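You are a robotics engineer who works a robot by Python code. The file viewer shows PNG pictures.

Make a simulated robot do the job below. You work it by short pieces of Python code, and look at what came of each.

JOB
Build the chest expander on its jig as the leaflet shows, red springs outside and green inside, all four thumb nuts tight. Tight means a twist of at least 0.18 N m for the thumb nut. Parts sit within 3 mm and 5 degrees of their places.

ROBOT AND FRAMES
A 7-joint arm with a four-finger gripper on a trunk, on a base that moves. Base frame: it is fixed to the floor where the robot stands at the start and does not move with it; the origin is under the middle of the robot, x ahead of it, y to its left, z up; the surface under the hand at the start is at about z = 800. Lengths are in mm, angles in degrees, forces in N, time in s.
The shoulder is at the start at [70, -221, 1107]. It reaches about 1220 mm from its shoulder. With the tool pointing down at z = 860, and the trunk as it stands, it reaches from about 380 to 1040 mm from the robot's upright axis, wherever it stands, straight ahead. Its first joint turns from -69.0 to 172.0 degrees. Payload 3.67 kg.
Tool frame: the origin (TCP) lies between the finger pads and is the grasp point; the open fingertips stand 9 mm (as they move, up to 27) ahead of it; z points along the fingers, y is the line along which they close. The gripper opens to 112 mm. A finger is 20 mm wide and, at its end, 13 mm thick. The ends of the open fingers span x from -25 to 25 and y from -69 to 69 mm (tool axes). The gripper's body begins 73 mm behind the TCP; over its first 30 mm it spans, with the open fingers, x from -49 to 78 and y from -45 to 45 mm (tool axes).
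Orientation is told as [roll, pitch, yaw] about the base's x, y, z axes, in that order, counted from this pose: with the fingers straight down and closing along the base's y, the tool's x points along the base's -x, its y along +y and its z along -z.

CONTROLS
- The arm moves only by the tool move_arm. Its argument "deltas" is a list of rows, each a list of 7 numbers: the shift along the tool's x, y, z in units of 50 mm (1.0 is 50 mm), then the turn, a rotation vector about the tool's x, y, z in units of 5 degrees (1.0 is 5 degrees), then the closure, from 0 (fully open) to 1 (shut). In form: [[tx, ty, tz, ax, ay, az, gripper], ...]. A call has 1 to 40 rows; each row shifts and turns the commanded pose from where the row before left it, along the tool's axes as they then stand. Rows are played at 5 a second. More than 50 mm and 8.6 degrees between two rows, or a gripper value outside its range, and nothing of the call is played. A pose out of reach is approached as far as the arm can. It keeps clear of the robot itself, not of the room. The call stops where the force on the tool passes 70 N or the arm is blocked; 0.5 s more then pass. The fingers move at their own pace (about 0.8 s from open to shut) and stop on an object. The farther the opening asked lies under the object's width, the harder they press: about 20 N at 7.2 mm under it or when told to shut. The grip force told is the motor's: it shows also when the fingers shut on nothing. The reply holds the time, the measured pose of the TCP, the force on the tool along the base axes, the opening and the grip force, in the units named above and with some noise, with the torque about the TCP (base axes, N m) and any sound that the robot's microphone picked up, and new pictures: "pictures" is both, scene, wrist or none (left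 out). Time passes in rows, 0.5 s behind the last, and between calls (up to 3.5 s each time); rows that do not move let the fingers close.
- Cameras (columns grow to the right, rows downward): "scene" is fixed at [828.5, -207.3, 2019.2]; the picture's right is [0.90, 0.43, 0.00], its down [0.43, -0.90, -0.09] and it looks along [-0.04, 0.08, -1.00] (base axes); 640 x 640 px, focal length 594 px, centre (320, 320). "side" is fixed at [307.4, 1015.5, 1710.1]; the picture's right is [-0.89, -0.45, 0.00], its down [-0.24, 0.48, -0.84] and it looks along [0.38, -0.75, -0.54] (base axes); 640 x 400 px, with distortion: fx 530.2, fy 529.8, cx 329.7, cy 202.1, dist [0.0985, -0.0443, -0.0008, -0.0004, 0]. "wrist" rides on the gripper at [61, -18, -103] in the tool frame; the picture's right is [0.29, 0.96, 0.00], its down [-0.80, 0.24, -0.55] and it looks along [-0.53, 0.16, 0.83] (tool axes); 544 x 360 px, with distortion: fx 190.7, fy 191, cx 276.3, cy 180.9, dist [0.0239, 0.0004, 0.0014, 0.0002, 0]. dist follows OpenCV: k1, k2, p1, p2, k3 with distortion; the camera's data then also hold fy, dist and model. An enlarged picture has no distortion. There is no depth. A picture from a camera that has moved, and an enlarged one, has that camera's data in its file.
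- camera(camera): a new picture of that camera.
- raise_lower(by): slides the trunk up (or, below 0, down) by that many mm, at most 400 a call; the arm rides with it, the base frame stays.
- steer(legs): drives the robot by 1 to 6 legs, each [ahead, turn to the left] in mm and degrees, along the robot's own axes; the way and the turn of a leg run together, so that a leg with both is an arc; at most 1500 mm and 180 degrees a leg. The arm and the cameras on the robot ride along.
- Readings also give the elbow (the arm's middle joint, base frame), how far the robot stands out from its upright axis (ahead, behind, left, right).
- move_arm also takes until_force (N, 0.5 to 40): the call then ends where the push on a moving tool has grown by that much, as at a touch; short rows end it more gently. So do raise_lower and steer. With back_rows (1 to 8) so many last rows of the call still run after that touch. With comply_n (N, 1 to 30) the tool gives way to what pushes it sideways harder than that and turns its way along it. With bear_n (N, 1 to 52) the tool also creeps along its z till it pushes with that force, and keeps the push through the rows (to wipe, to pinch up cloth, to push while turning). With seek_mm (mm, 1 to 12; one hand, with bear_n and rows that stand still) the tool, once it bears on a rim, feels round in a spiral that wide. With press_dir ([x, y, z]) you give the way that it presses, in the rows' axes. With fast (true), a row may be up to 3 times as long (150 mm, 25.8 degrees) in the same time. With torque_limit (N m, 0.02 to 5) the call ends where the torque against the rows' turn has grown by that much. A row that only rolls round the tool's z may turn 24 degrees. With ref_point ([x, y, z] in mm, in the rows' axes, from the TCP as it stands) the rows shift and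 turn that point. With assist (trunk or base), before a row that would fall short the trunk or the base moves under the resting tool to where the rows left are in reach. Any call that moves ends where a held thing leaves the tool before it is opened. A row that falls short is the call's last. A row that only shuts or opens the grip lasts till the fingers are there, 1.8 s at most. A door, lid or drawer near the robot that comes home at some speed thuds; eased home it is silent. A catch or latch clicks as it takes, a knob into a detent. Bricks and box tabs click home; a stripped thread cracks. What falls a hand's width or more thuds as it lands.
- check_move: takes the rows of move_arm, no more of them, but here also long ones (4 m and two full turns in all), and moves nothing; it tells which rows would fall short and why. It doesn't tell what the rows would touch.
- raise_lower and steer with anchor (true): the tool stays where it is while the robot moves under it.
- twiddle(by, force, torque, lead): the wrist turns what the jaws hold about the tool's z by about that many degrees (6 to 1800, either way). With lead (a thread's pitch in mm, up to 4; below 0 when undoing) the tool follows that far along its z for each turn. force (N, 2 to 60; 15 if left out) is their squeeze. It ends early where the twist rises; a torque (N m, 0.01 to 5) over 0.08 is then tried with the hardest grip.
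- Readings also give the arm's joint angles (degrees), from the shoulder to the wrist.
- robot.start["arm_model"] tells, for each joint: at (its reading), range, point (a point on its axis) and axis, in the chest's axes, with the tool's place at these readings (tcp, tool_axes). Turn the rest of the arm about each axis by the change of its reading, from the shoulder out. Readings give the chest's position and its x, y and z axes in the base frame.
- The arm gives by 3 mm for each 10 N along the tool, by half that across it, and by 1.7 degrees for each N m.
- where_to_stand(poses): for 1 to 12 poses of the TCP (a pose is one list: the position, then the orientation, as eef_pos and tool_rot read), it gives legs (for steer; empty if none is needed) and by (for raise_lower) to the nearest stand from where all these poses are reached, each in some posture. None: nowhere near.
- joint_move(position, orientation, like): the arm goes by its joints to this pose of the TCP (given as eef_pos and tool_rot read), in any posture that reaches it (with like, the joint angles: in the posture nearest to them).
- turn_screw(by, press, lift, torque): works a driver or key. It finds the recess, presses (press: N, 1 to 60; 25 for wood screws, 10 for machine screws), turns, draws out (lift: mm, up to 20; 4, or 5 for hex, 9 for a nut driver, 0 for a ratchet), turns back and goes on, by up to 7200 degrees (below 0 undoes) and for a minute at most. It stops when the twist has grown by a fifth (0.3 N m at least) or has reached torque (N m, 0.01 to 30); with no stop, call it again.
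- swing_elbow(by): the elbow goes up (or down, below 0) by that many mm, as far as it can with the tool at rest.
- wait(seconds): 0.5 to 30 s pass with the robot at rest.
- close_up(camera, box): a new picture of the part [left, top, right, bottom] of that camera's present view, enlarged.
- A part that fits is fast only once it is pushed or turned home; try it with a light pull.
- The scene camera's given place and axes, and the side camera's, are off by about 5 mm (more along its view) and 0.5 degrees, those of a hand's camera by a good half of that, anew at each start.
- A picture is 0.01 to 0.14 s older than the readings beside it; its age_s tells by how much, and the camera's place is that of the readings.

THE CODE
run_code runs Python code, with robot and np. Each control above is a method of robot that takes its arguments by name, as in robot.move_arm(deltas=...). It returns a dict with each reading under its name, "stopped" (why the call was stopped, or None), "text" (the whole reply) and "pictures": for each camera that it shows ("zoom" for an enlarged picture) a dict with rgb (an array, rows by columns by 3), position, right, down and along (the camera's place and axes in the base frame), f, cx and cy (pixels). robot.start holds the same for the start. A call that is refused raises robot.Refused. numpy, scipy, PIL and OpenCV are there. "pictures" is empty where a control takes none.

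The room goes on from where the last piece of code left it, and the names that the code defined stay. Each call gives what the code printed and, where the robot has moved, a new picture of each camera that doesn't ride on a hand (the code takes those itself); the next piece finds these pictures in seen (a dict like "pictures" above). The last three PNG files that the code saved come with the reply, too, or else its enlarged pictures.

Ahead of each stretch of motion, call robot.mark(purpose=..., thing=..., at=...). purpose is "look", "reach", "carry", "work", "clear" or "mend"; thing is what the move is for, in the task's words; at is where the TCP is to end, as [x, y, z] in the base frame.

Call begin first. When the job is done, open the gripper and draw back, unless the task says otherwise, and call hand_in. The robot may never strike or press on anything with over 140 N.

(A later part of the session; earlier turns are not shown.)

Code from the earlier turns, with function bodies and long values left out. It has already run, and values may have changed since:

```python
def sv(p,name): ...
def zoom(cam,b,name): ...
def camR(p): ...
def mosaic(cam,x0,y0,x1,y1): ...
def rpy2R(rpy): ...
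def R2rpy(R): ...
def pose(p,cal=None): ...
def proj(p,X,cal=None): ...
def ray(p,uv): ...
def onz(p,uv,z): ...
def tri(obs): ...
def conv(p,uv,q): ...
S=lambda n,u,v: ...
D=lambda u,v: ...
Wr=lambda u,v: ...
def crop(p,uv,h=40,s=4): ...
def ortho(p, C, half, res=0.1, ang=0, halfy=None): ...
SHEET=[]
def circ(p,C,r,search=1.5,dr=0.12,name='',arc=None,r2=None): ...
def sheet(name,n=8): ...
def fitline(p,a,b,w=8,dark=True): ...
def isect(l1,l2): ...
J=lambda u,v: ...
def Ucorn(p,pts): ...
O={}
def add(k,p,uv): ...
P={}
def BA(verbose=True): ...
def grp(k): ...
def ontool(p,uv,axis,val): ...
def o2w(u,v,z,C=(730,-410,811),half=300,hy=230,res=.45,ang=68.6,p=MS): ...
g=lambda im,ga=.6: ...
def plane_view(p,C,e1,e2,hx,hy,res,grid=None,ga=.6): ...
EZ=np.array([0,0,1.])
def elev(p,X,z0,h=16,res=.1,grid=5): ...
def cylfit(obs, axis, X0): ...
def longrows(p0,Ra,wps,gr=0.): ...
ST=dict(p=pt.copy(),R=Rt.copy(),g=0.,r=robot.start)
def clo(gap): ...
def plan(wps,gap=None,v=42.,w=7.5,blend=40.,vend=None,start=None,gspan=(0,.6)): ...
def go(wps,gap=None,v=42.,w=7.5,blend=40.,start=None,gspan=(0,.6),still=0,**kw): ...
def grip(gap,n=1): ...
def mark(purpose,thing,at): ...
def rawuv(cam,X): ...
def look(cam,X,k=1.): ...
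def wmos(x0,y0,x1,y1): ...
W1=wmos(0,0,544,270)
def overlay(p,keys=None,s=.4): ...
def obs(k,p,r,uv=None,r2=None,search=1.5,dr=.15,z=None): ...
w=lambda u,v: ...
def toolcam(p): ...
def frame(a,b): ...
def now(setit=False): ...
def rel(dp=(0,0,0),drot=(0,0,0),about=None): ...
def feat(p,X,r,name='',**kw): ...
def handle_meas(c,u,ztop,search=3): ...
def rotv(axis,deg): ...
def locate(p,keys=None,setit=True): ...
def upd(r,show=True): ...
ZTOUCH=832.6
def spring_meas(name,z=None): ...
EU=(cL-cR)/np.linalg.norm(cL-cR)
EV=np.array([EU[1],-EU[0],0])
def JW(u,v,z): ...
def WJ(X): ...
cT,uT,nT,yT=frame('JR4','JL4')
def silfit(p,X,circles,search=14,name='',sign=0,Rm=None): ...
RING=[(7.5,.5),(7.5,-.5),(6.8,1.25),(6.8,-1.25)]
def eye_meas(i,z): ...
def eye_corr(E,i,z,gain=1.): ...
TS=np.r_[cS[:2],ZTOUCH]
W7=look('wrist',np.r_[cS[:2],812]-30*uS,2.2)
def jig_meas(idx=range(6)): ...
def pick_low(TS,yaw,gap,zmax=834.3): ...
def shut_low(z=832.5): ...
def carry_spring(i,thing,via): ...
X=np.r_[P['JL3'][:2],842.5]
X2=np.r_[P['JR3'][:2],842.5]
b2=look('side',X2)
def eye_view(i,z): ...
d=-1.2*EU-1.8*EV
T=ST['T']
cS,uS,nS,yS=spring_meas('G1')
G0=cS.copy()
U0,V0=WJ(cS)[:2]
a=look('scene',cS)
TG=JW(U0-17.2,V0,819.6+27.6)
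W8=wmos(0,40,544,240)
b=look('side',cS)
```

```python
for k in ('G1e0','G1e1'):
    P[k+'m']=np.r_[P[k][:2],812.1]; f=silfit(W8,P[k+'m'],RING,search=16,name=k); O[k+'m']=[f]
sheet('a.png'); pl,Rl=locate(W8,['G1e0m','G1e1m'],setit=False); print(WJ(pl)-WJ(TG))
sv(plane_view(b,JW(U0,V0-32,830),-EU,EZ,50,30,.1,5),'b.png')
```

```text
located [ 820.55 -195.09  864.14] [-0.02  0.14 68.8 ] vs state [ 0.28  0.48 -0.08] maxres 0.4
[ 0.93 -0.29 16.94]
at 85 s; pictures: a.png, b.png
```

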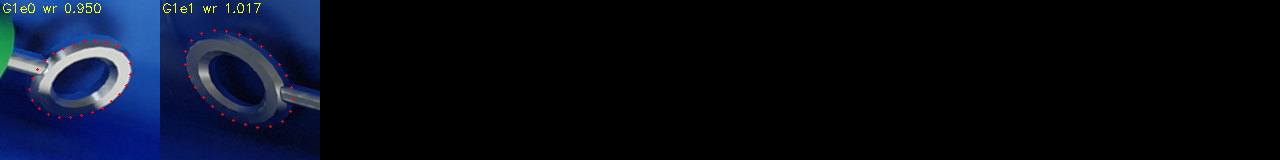

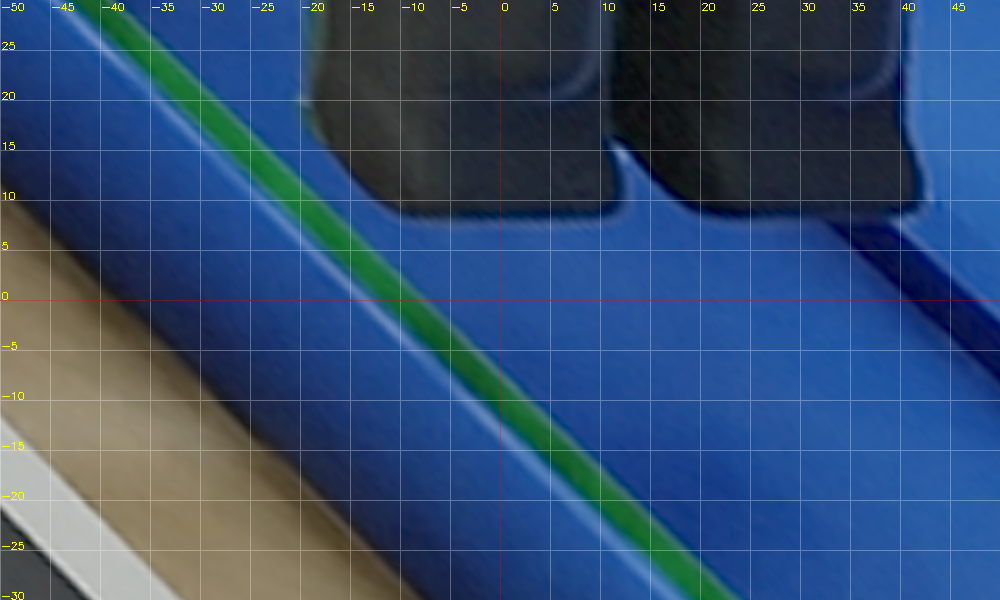

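```python
go([rel(-1.0*EU+[0,0,-4]),rel(-1.0*EU+[0,0,-18.5])],v=2.5,blend=1,until_force=2.5)
print(WJ(ST['p'])-WJ(TG))
def g1_view(du=0):
    X=P['G1e1m']+du*EU; Y=P['G1e0m']+du*EU
    a=look('scene',X); b=look('wrist',X); c=look('wrist',Y); d=look('side',Y)
    ims=[plane_view(a,X,EU,-EV,20,25,.1,5),plane_view(b,X,EU,-EV,20,25,.1,5),plane_view(c,Y,EU,-EV,20,25,.1,5)]
    sv(np.hstack(ims),'a.png'); sv(g(look('side',G0+du*EU-50*EV)['rgb']),'b.png'); return a,b,c,d
_=g1_view()
```

```text
t: 87.5 | eef_pos: [821.0, -195.3, 846.4] | tool_rot: [0.1, 0.1, 68.6] | ft_force: [0.4, 0.6, -0.6] | moment: [0.01, -0.01, 0.04] | finger_gap: 39.9 | grasp_force: 0.1 | joint angles: [144.7, 25.2, -26.2, 108.0, -6.7, -29.9, -67.0] | joints allow a turn about the tool's z of: [300.0, -150.0] | stopped in row 10: the force on the tool changed by as much as was asked; the commanded pose now lies on the row's line, as far along as the tool got
  state [ 820.59 -195.52  847.61] [ 0.02  0.11 68.73]
  rows 10 err [0.69 0.97 1.89] [ 0.02 -0.01 -0.01] stopped stopped in row 10: the force on the tool changed by as much as was asked; the commanded pose now lies on the row's line, as far along as the tool got
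[ 0.55 -0.09  0.41]
at 87 s; pictures: scene, side, a.png, b.png
```

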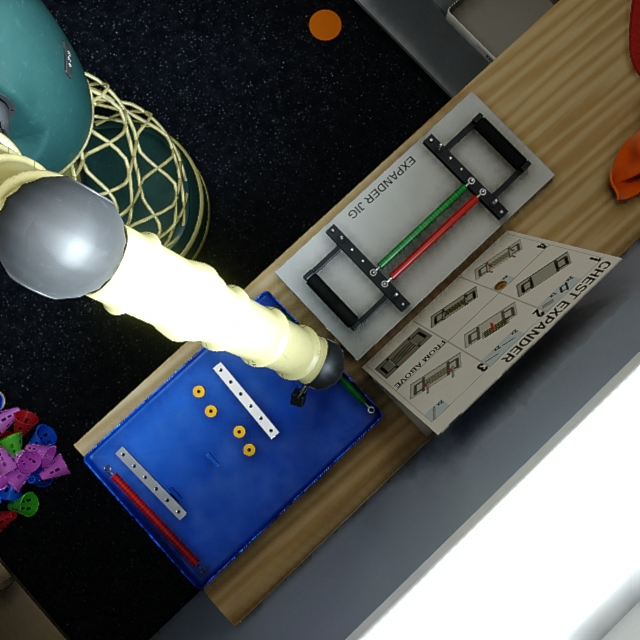

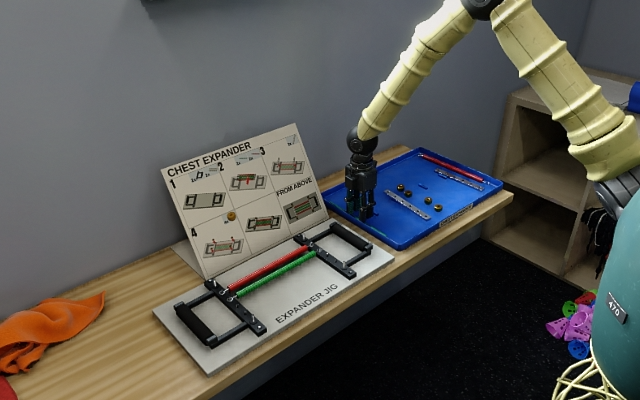

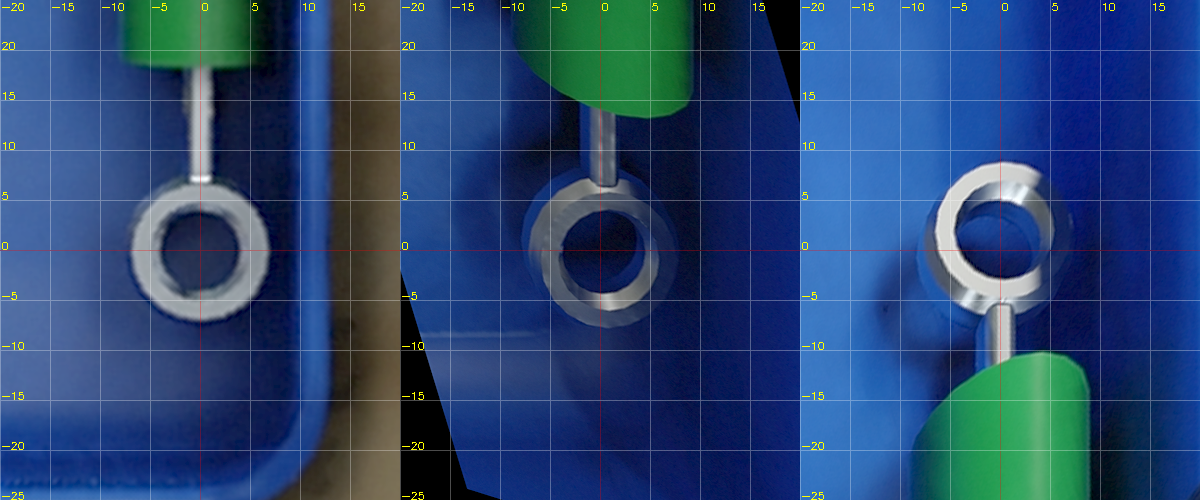

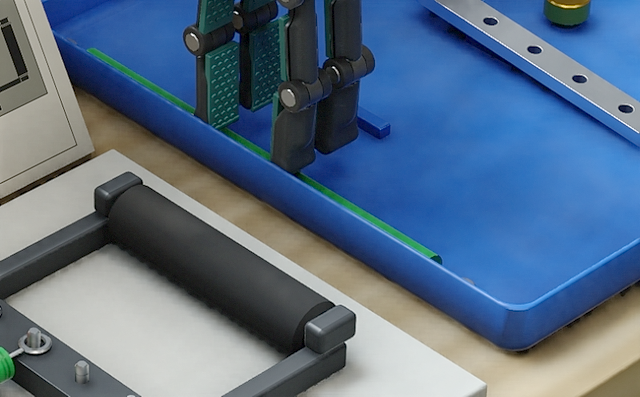

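```python
mark('work','green spring',ST['p']-24*EU)
go([rel([0,0,-1.6]),rel(-15*EU+[0,0,-1.6])],v=2.5,blend=.5,still=2)
print(WJ(ST['p'])-WJ(TG)); _=g1_view(-7)
```

```text
t: 89.7 | eef_pos: [814.8, -209.2, 845.8] | tool_rot: [0.0, -0.1, 68.7] | ft_force: [-1.2, 1.1, 3.8] | mean force: [0.39, 1.26, 2.72] | moment: [0.06, -0.06, 0.0] | finger_gap: 39.9 | grasp_force: 0.0 | joint angles: [145.6, 26.2, -27.3, 108.7, -7.3, -29.4, -67.8] | joints allow a turn about the tool's z of: [300.0, -150.0]
  state [ 815.04 -209.43  847.22] [-0.02 -0.08 68.79]
  rows 11 err [-0.1   0.07  1.21] [ 0.16 -0.11  0.06] stopped None
[-14.43  -0.21   0.02]
at 90 s; pictures: scene, side, a.png, b.png
```

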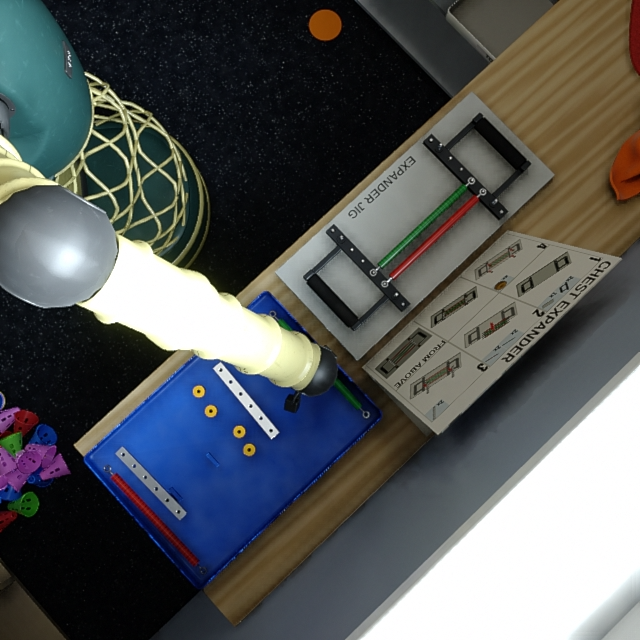

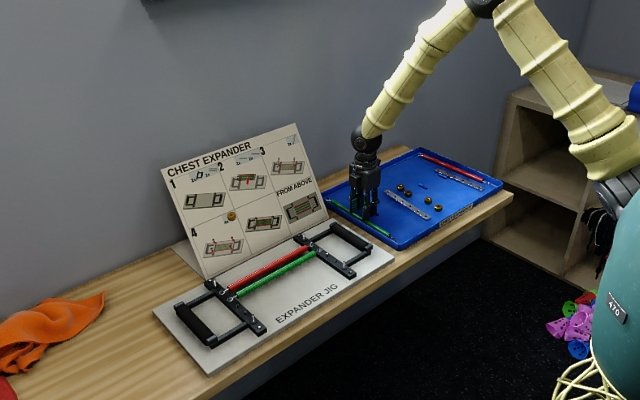

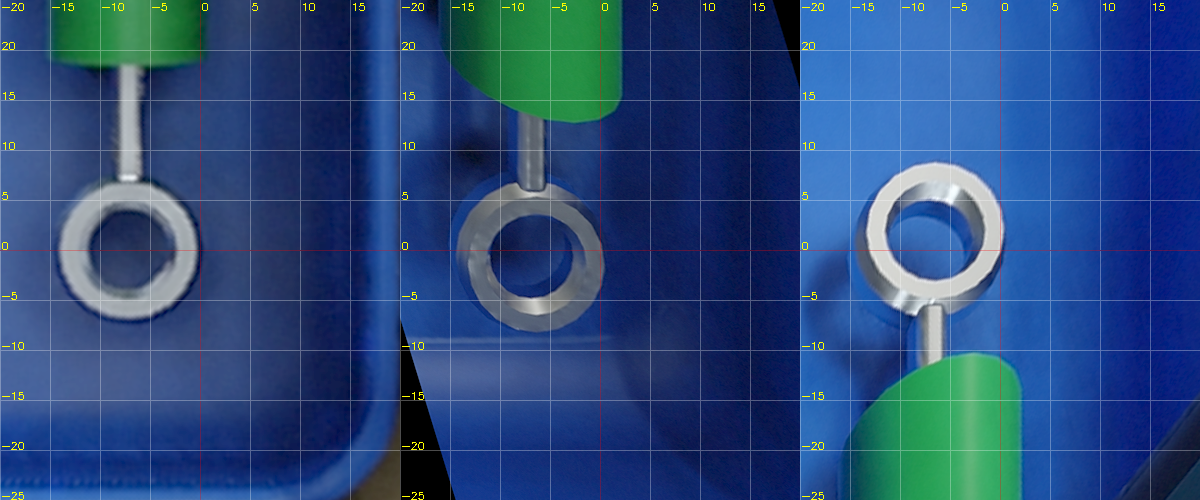

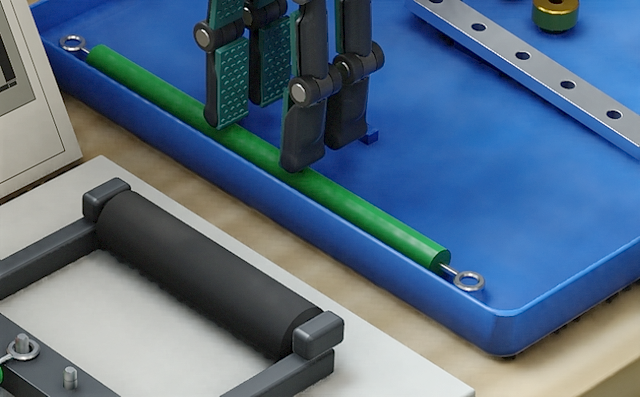

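```python
go([rel(-9*EU)],v=3,still=1)
c_=look('wrist',P['G1e0m']-23*EU); b_=look('side',P['G1e0m']-23*EU); a_=look('scene',P['G1e1m']-23*EU)
P['G1e1']=onz(*silfit(a_,P['G1e1m']-23*EU,RING,name='e1'),812.1); P['G1e0']=onz(*silfit(b_,P['G1e0m']-23*EU,RING,name='e0'),812.1)
print(WJ(P['G1e0']),WJ(P['G1e1']),WJ(onz(*silfit(c_,P['G1e0m']-23*EU,RING,name='e0'),812.1))); sheet('a.png')
cS,uS,nS,yS=frame('G1e0','G1e1'); print(WJ(cS),yS)
assert -358.5<WJ(cS)[0]<-353 and abs(yS+21.3)<1
TS=np.r_[cS[:2],ZTOUCH]; mark('reach','green spring',TS)
go([rel([0,0,17]),(TS+[0,0,30],[0,0,yS])],gap=23,gspan=(.2,1),blend=5,w=8.2,still=2)
print('lateral',(ST['p']-TS)@nS)
W7=look('wrist',np.r_[cS[:2],812]-30*uS,2.2); sv(plane_view(W7,np.r_[cS[:2],812.1],nS,-uS,50,70,.2,5),'b.png')
```

```text
t: 91.0 | eef_pos: [812.8, -217.7, 848.0] | tool_rot: [0.0, -0.1, 68.6] | ft_force: [0.4, 1.6, 3.4] | moment: [0.06, -0.07, 0.02] | finger_gap: 39.9 | grasp_force: 0.0 | joint angles: [146.2, 26.6, -28.0, 109.1, -7.6, -29.2, -68.2] | joints allow a turn about the tool's z of: [300.0, -150.0]
  state [ 811.9  -217.51  847.8 ] [-0.02 -0.09 68.67]
  rows 6 err [0.13 0.3  0.59] [ 0.01 -0.01 -0.11] stopped None
[-352.77  -64.04  812.1 ] [-357.93  215.72  812.1 ] [-353.    -63.97  812.1 ]
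[-355.35   75.84  812.1 ] -22.370431744947062
Traceback (most recent call last):
  File "code50", line 7, in <module>
    assert -358.5<WJ(cS)[0]<-353 and abs(yS+21.3)<1
           ^^^^^^^^^^^^^^^^^^^^^^^^^^^^^^^^^^^^^^^^
AssertionError
at 91 s; pictures: scene, side, a.png
```

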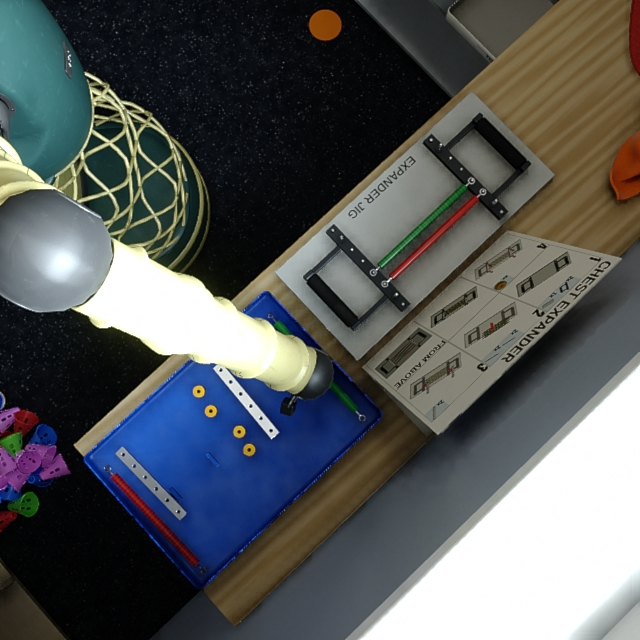

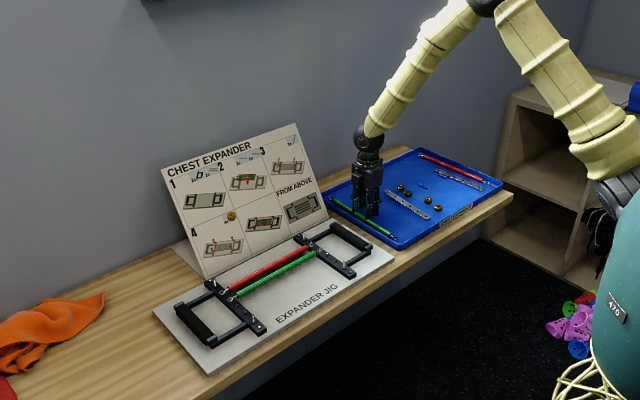

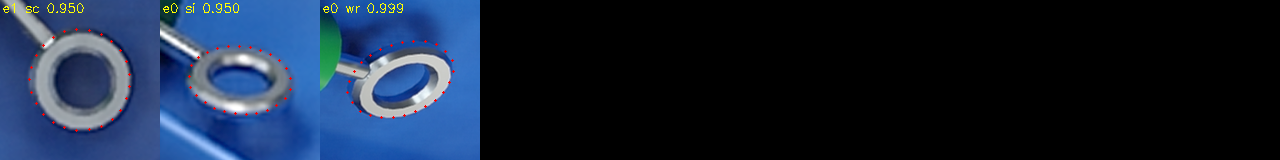

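```python
TS=np.r_[cS[:2],ZTOUCH]; mark('reach','green spring',TS)
go([rel([0,0,17]),(TS+[0,0,30],[0,0,yS])],gap=23,gspan=(.2,1),blend=5,w=8.2,still=2)
print('lateral',(ST['p']-TS)@nS)
W7=look('wrist',np.r_[cS[:2],812]-30*uS,2.2); sv(plane_view(W7,np.r_[cS[:2],812.1],nS,-uS,50,70,.2,5),'b.png')
jig_meas(); SHEET.clear()
```

```text
t: 94.4 | eef_pos: [816.5, -203.3, 858.9] | tool_rot: [-0.3, 0.1, -22.5] | ft_force: [-0.3, -0.3, 0.6] | mean force: [-0.09, -0.22, -0.06] | moment: [0.02, -0.03, -0.02] | finger_gap: 22.8 | grasp_force: 0.0 | joint angles: [137.2, 11.2, -37.3, 108.5, 31.0, -34.7, -7.6] | joints allow a turn about the tool's z of: [210.0, -240.0]
  state [ 816.91 -202.59  860.32] [ -0.35   0.14 -22.46]
  rows 16 err [-1.39 -1.72 -2.28] [-0.27  0.26 -0.09] stopped None
lateral -2.116005780849441
R moved [(0, -0.02, -0.04), (1, -0.01, -0.03), (2, -0.02, -0.04), (3, -0.01, 0.01), (4, -0.01, -0.04), (5, 0.01, -0.05)]
L moved [(0, 0.03, -0.01), (1, 0.01, -0.02), (2, -0.02, -0.0), (3, -0.09, -0.05), (4, -0.03, 0.0), (5, 0.01, -0.01)]
at 94 s; pictures: scene, side, b.png
```

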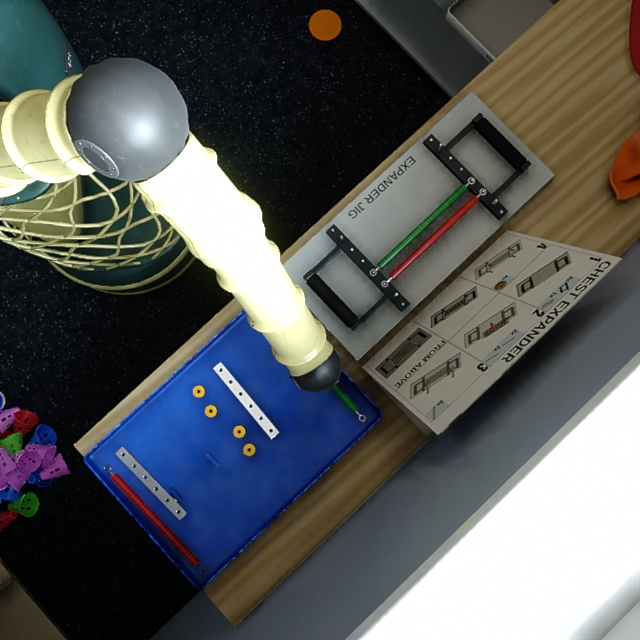

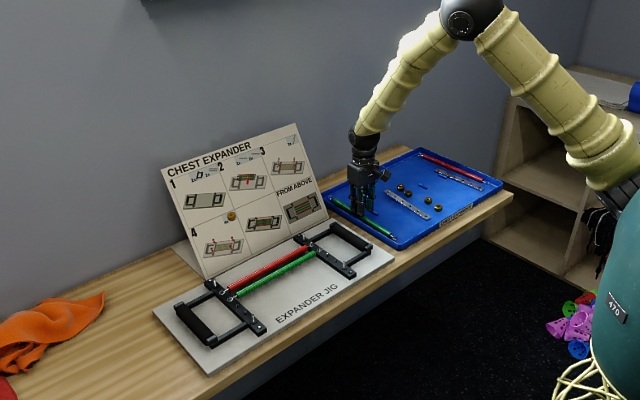

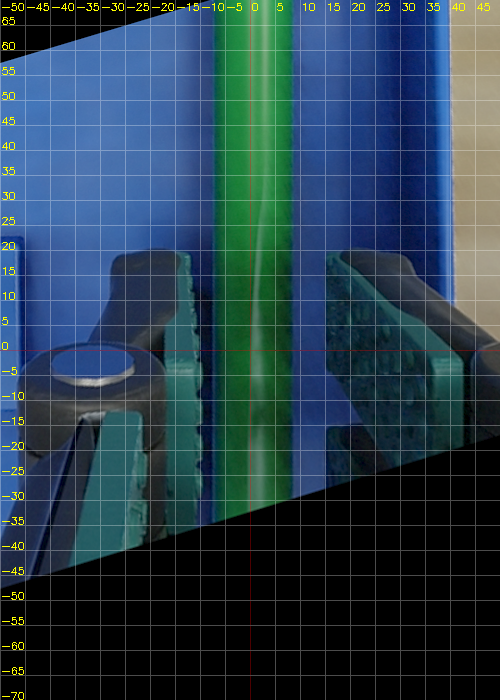

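```python
def down_low(TS,yaw,gap=None,R=None):
    go([(TS+[0,0,16.5],[0,0,yaw] if R is None else R),(TS+[0,0,.8],None)],gap=gap,v=6,blend=2,still=2)
down_low(TS,yS)
assert ST['p'][2]<835.5 and abs((ST['p']-TS)@nS)<2.5
shut_low()
assert 14<ST['r']['finger_gap']<16 and ST['p'][2]<833.8
def carry_spring(i,thing,via):
    GP=(ST['p'].copy(),ST['R'].copy()); ST['GP']=GP; pre=max(0,ST['r'].get('mean force',ST['r']['ft_force'])[2])*.4
    cT,uT,nT,yT=frame(f'JR{i}',f'JL{i}'); offu=(GP[0]-cS)@uS
    TP=np.r_[(cT+offu*uT)[:2],852.]
    mark('carry',thing,TP)
    r=go([rel([0,0,30])],v=10)
    if not r['stopped'] and r['finger_gap']>13:
        s=(ST['T'][0]-[0,0,pre],ST['T'][1]); wps=[(s[0]+[0,0,25],None)]+via+[(TP+[0,0,50],[0,0,yT]),(TP+[0,0,14],None)]
        c=robot.check_move(deltas=plan(wps,start=s,blend=30,v=36)[0])['text']; print(c); assert 'every row' in c
        go(wps,start=s,blend=30,v=36,still=3)
        E=eye_meas(i,ST['p'][2]-20.2); eye_view(i,E[0][2]); return E
E=carry_spring(2,'green spring',[(JW(-345,5,902),[0,0,-10])])
```

```text
t: 96.4 | eef_pos: [817.9, -200.2, 832.6] | tool_rot: [0.0, -0.1, -22.4] | ft_force: [-0.1, -0.5, -0.3] | mean force: [-0.2, -0.1, -0.29] | moment: [0.01, 0.0, 0.0] | finger_gap: 22.8 | grasp_force: 0.1 | joint angles: [135.5, 13.0, -35.6, 108.3, 31.6, -31.9, -8.1] | joints allow a turn about the tool's z of: [210.0, -240.0]
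  state [ 818.11 -199.87  833.19] [ -0.02  -0.06 -22.41]
  rows 9 err [-0.19  1.   -0.21] [-0.04 -0.05 -0.04] stopped None
t: 97.5 | eef_pos: [818.3, -200.0, 832.1] | tool_rot: [0.1, -0.1, -22.4] | ft_force: [-0.8, 1.1, 1.8] | mean force: [-0.45, 0.57, 0.89] | moment: [0.04, 0.07, 0.01] | finger_gap: 15.6 | grasp_force: 19.9 | joint angles: [135.5, 13.0, -35.6, 108.2, 31.6, -31.9, -8.1] | joints allow a turn about the tool's z of: [210.0, -240.0]
  state [ 818.55 -199.69  832.67] [  0.04  -0.05 -22.41]
t: 99.0 | eef_pos: [818.4, -200.2, 861.7] | tool_rot: [0.0, -0.1, -22.4] | ft_force: [-0.1, -0.7, -1.6] | moment: [0.0, -0.02, 0.02] | finger_gap: 15.6 | grasp_force: 20.0 | joint angles: [137.4, 11.1, -37.4, 108.5, 31.5, -34.7, -7.9] | joints allow a turn about the tool's z of: [210.0, -240.0]
  state [ 818.71 -199.85  862.64] [ -0.05  -0.03 -22.37]
  rows 5 err [ 0.15 -0.16 -0.03] [-0.08  0.05  0.04] stopped None
every row is in reach
t: 103.0 | eef_pos: [861.7, 164.6, 866.7] | tool_rot: [0.2, -0.1, 69.0] | ft_force: [-0.5, -0.6, -1.9] | mean force: [-0.1, 0.02, -1.64] | moment: [-0.02, 0.06, -0.01] | finger_gap: 15.6 | grasp_force: 19.8 | joint angles: [131.6, 2.4, -7.5, 90.6, 6.3, -41.3, -48.7] | joints allow a turn about the tool's z of: [140.0, -170.0]
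  state [862.15 164.82 867.84] [ 0.1  -0.1  68.97]
  rows 19 err [0.06 1.3  1.84] [0.13 0.06 0.13] stopped None
R du,dv,z 1.26 -0.27 845.62 [0.1, 0.1] | L 1.35 -0.25 845.54 | expected z 847.64
at 103 s; pictures: scene, side, b.png, a.png, c.png
```

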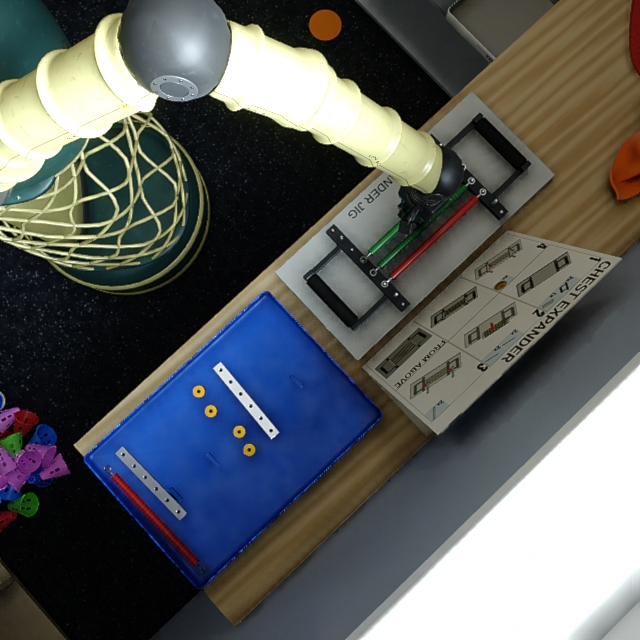

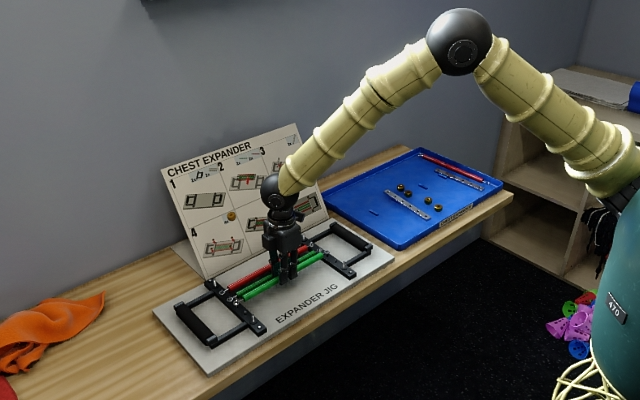

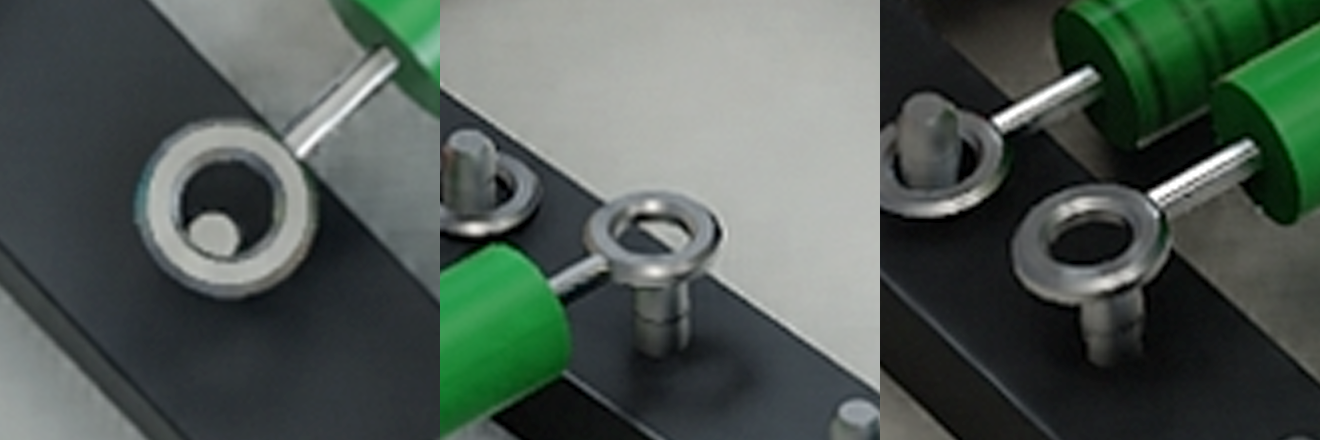

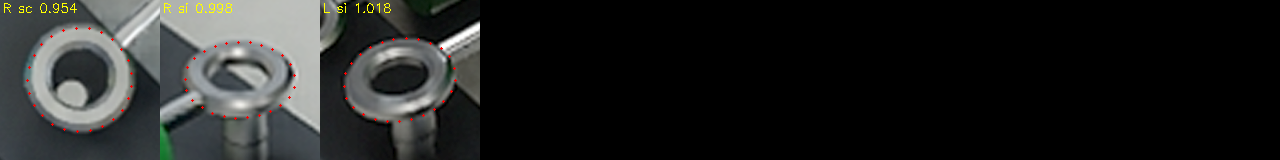

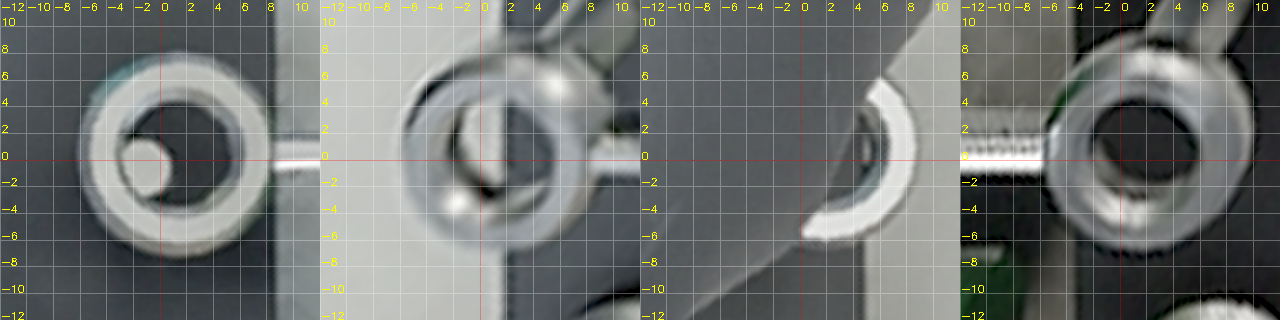

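```python
d=-1.45*EU+.2*EV
go([rel(d+[0,0,-1]),rel(d+[0,0,-13.5])],v=2.2,blend=.5,until_force=3.5)
eye_view(2,ST['p'][2]-21.5)
```

```text
t: 105.0 | eef_pos: [861.3, 162.0, 852.7] | tool_rot: [0.2, -0.1, 69.0] | ft_force: [0.6, -0.5, -0.4] | moment: [0.04, -0.03, -0.02] | finger_gap: 15.6 | grasp_force: 19.6 | joint angles: [130.7, 2.6, -7.3, 90.8, 6.1, -40.1, -48.8] | joints allow a turn about the tool's z of: [150.0, -170.0]
  state [861.45 161.96 853.8 ] [ 0.05 -0.12 68.93]
  rows 9 err [-0.36 -1.43 -0.54] [ 0.   -0.06 -0.04] stopped None
at 105 s; pictures: scene, side, c.png
```

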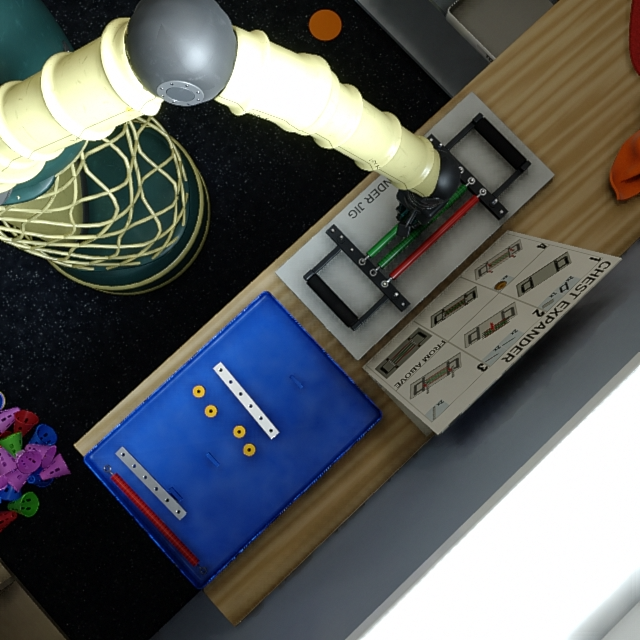

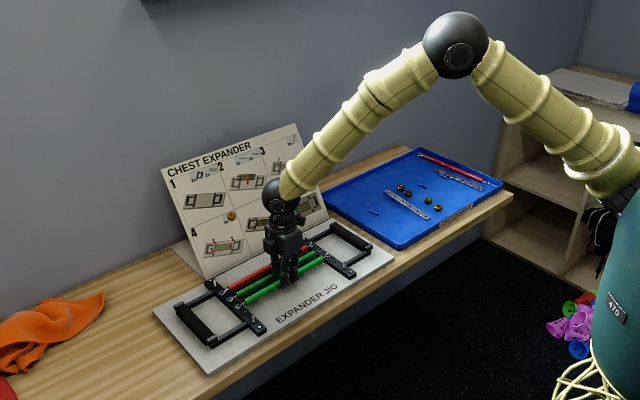

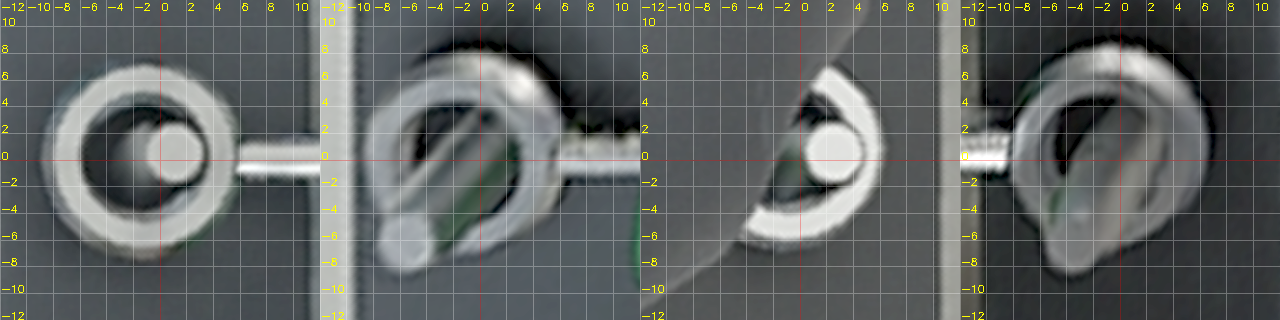

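```python
cS,uS,nS,yS=spring_meas('R1'); SHEET.clear(); cS,uS,nS,yS=frame('R1e0','R1e1'); print(WJ(cS),yS,WJ(P['R1e0']),WJ(P['R1e1']),WJ(P['S2_0']),WJ(P['S2_5']))
U1,V1=WJ(cS)[:2]
a=look('scene',cS); b=look('side',cS)
sv(np.vstack([np.hstack([plane_view(q,JW(U1,V1,z),EU,-EV,40,35,.2,5) for q in (a,b,W1)]) for z in (827.2,812)]),'a.png')
```

```text
[-797.41   78.63  813.28] -19.67237233727813 [-801.42  -61.33  813.28] [-793.4   218.59  813.28] [-760.35  -60.18  811.56] [-753.84   99.98  811.56]
at 105 s; pictures: a.png
```

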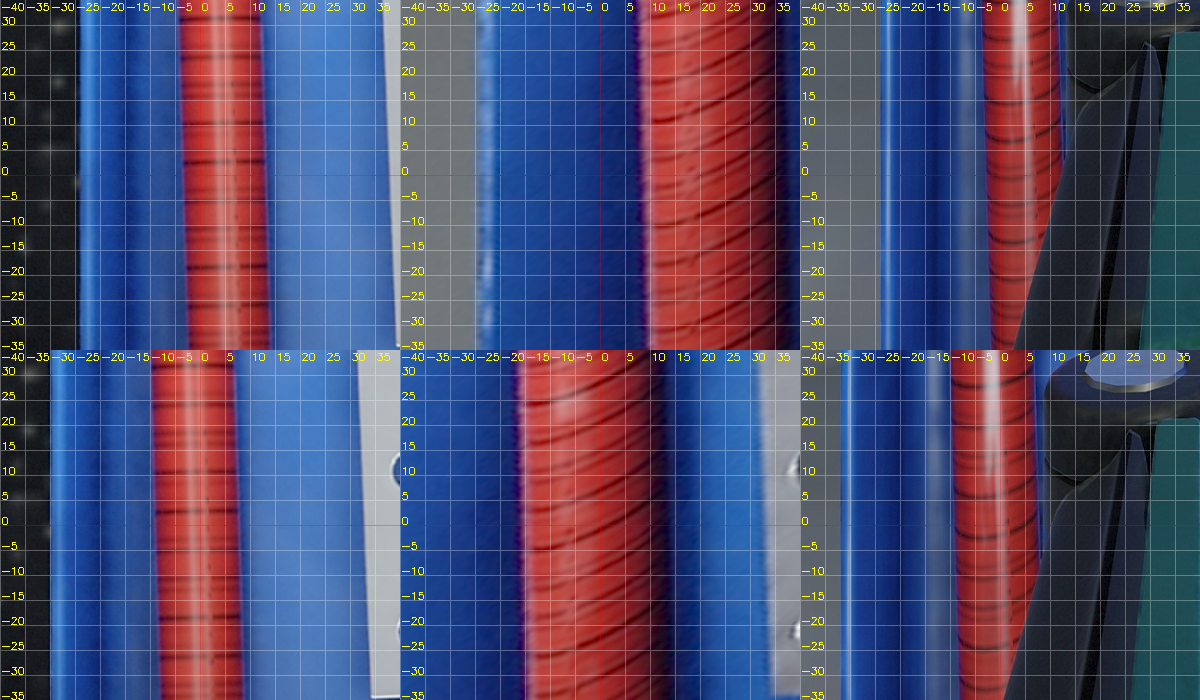

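```python
ims=[]
for k in ('R1e0','R1e1'):
    a=look('scene',P[k]); ims.append(plane_view(a,P[k],EU,-EV,14,28,.1,2))
sv(np.hstack(ims),'a.png')
TG=JW(U1+3.9,V1,817.8+27.5)
wps=lambda:[rel([0,0,52]),(TG+[0,0,55],[0,0,-21.3]),(TG+[0,0,16],None)]
c=robot.check_move(deltas=plan(wps(),blend=24)[0])['text']; print(c); assert 'every row' in c
mark('clear','green spring',ST['p'])
ST['g']=clo(19.5); upd(robot.move_arm(deltas=[[-.02,0,0,0,0,0,1.],[0,0,0,0,0,0,ST['g']]]))
mark('reach','red spring',TG)
go(wps(),blend=24,still=4)
print(WJ(ST['p'])-WJ(TG))
W7=look('wrist',JW(U1,V1-30,812),2.2); b=look('side',cS); a=look('scene',cS)
sv(np.hstack([plane_view(W7,JW(U1,V1,z),EU,-EV,45,70,.2,5) for z in (812.1,827.2,ST['p'][2]-26)]),'b.png')
sv(np.vstack([g(a['rgb']),g(b['rgb'])]),'c.png')
```

```text
every row is in reach
t: 105.7 | eef_pos: [861.9, 162.6, 852.3] | tool_rot: [0.2, -0.1, 69.0] | ft_force: [-0.6, 0.4, -0.8] | moment: [0.01, 0.04, 0.01] | finger_gap: 18.9 | grasp_force: 0.1 | joint angles: [130.6, 2.7, -7.3, 90.6, 6.1, -40.2, -48.8] | joints allow a turn about the tool's z of: [150.0, -170.0]
  state [862.08 162.57 853.31] [ 0.08 -0.02 68.94]
t: 111.6 | eef_pos: [660.0, -610.9, 859.7] | tool_rot: [0.2, -0.3, -21.2] | ft_force: [-0.2, 0.9, 0.6] | mean force: [-0.08, 0.0, -0.08] | moment: [0.02, -0.03, 0.01] | finger_gap: 18.9 | grasp_force: 0.0 | joint angles: [155.8, 37.6, -70.8, 105.1, 21.7, -34.4, -39.9] | joints allow a turn about the tool's z of: [250.0, -150.0]
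  state [ 660.57 -610.31  861.17] [  0.23  -0.21 -21.22]
  rows 27 err [-1.07 -0.23 -0.13] [ 0.13 -0.28  0.08] stopped None
[-0.6  -0.91 15.87]
at 112 s; pictures: scene, side, a.png, b.png, c.png
```

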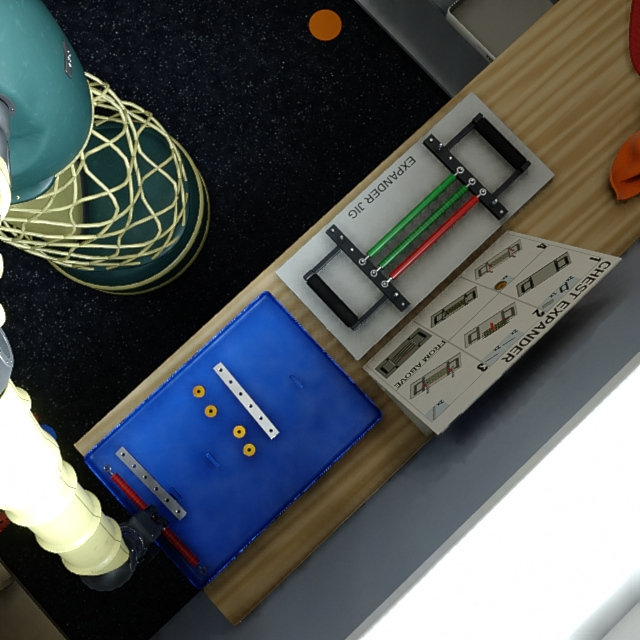

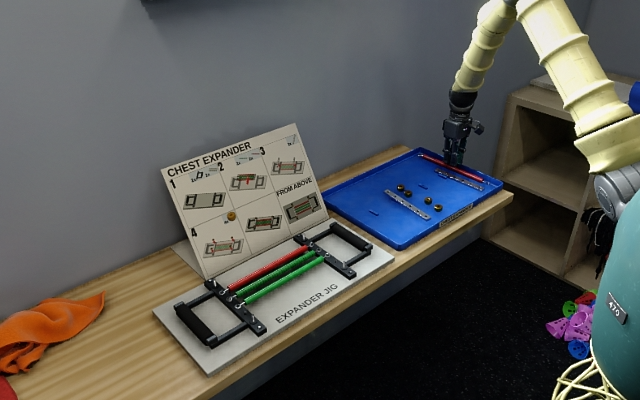

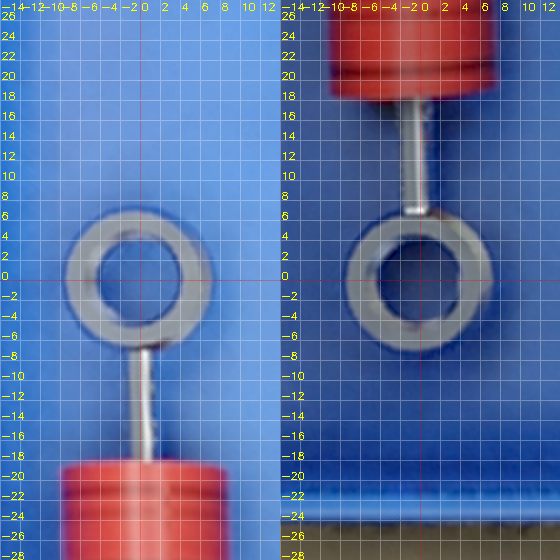

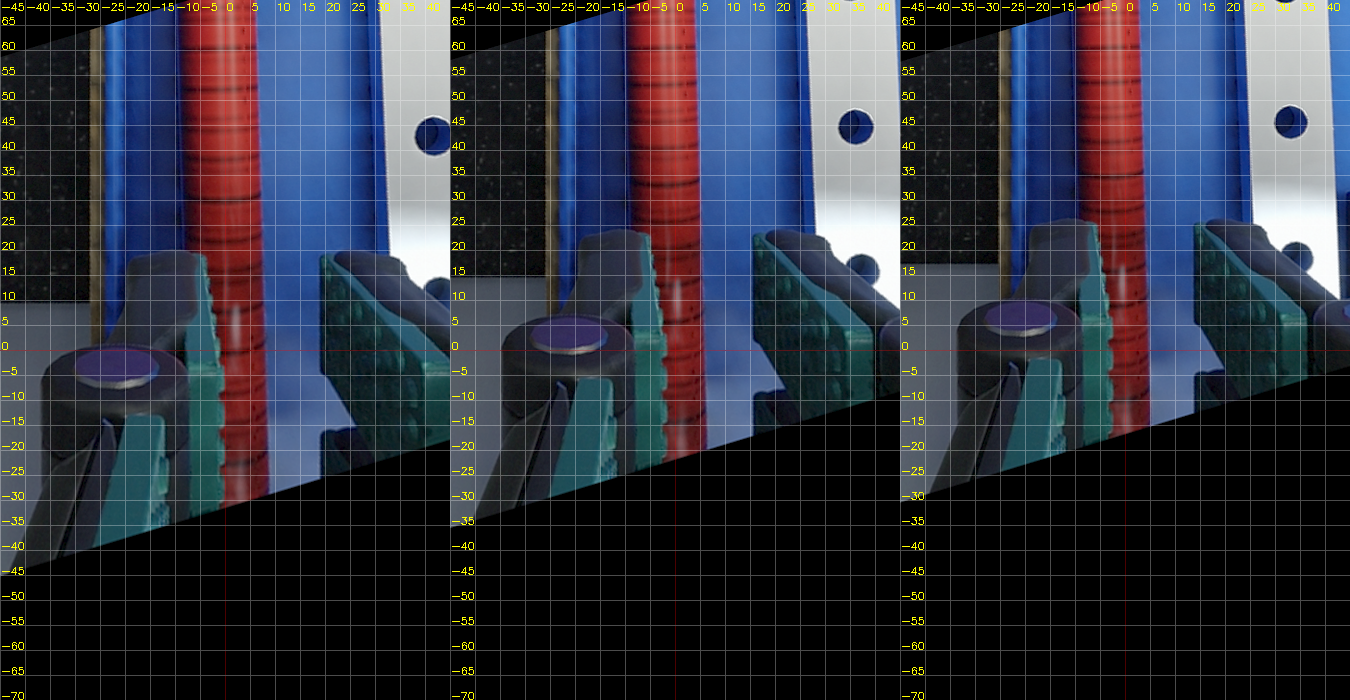

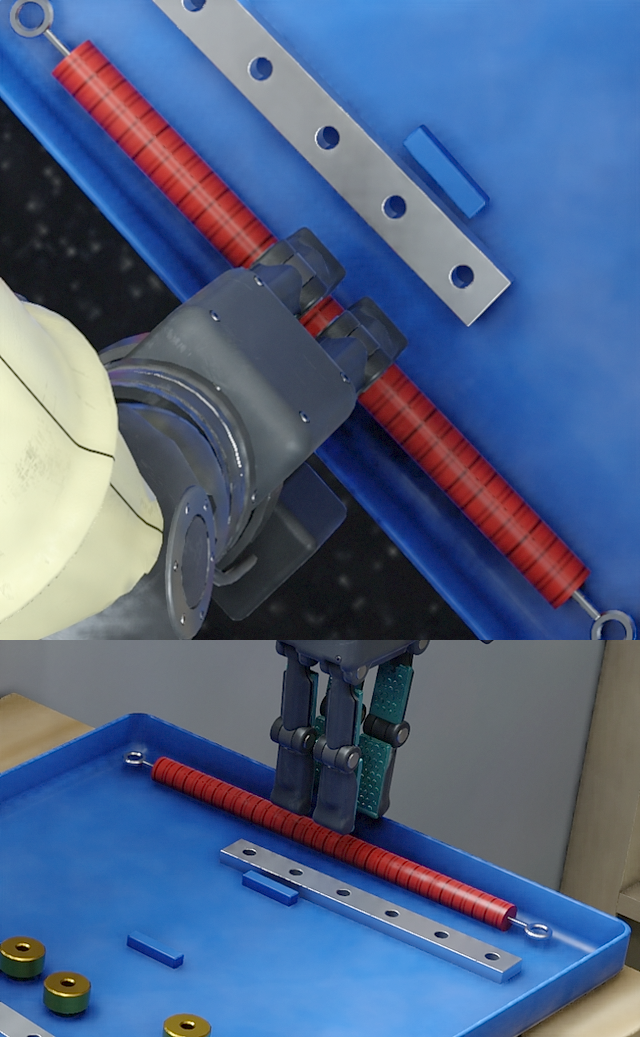

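```python
r=go([rel(.9*EU+[0,0,-3]),rel(.9*EU+[0,0,-20])],v=2.5,blend=1,until_force=2.5)
print(WJ(ST['p'])-WJ(TG))
if r['stopped'] and 840<ST['p'][2]<849:
    mark('work','red spring',ST['p']+7*EU)
    go([rel(.5*EU+[0,0,-1.3]),rel(7*EU+[0,0,-1.6])],v=2.5,blend=.5,still=2); print(WJ(ST['p'])-WJ(TG))
def r1_view():
    W7=look('wrist',JW(U1,V1-30,812),2.2); b=look('side',cS); a=look('scene',cS)
    sv(np.hstack([plane_view(W7,JW(U1,V1,z),EU,-EV,45,70,.2,5) for z in (812.1,827.2,ST['p'][2]-26)]),'b.png')
    sv(np.vstack([g(a['rgb']),g(b['rgb'])]),'c.png')
r1_view()
```

```text
t: 114.1 | eef_pos: [661.0, -610.4, 843.6] | tool_rot: [0.1, -0.2, -21.2] | ft_force: [0.1, -0.8, 2.5] | moment: [-0.07, 0.04, 0.05] | finger_gap: 18.9 | grasp_force: 0.3 | joint angles: [155.2, 38.9, -69.9, 105.0, 21.7, -33.0, -39.8] | joints allow a turn about the tool's z of: [250.0, -150.0] | stopped in row 10: the force on the tool changed by as much as was asked; the commanded pose now lies on the row's line, as far along as the tool got
  state [ 661.76 -610.2   844.05] [  0.15  -0.07 -21.22]
  rows 11 err [ 0.87 -0.73  2.88] [-0.02  0.16  0.  ] stopped stopped in row 10: the force on the tool changed by as much as was asked; the commanded pose now lies on the row's line, as far along as the tool got
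[-0.07  0.16 -1.25]
t: 115.8 | eef_pos: [663.9, -602.2, 843.5] | tool_rot: [0.1, -0.2, -21.2] | ft_force: [-0.3, -1.2, 2.2] | mean force: [-0.24, -1.06, 2.42] | moment: [-0.03, 0.01, 0.01] | finger_gap: 18.9 | grasp_force: 1.0 | joint angles: [154.9, 38.5, -69.3, 105.5, 21.8, -32.7, -39.4] | joints allow a turn about the tool's z of: [240.0, -150.0]
  state [ 663.26 -602.15  844.21] [  0.07  -0.1  -21.22]
  rows 8 err [-1.05  1.53  1.76] [-0.08 -0.   -0.  ] stopped None
[ 7.98 -1.37 -1.09]
at 116 s; pictures: scene, side, b.png, c.png
```

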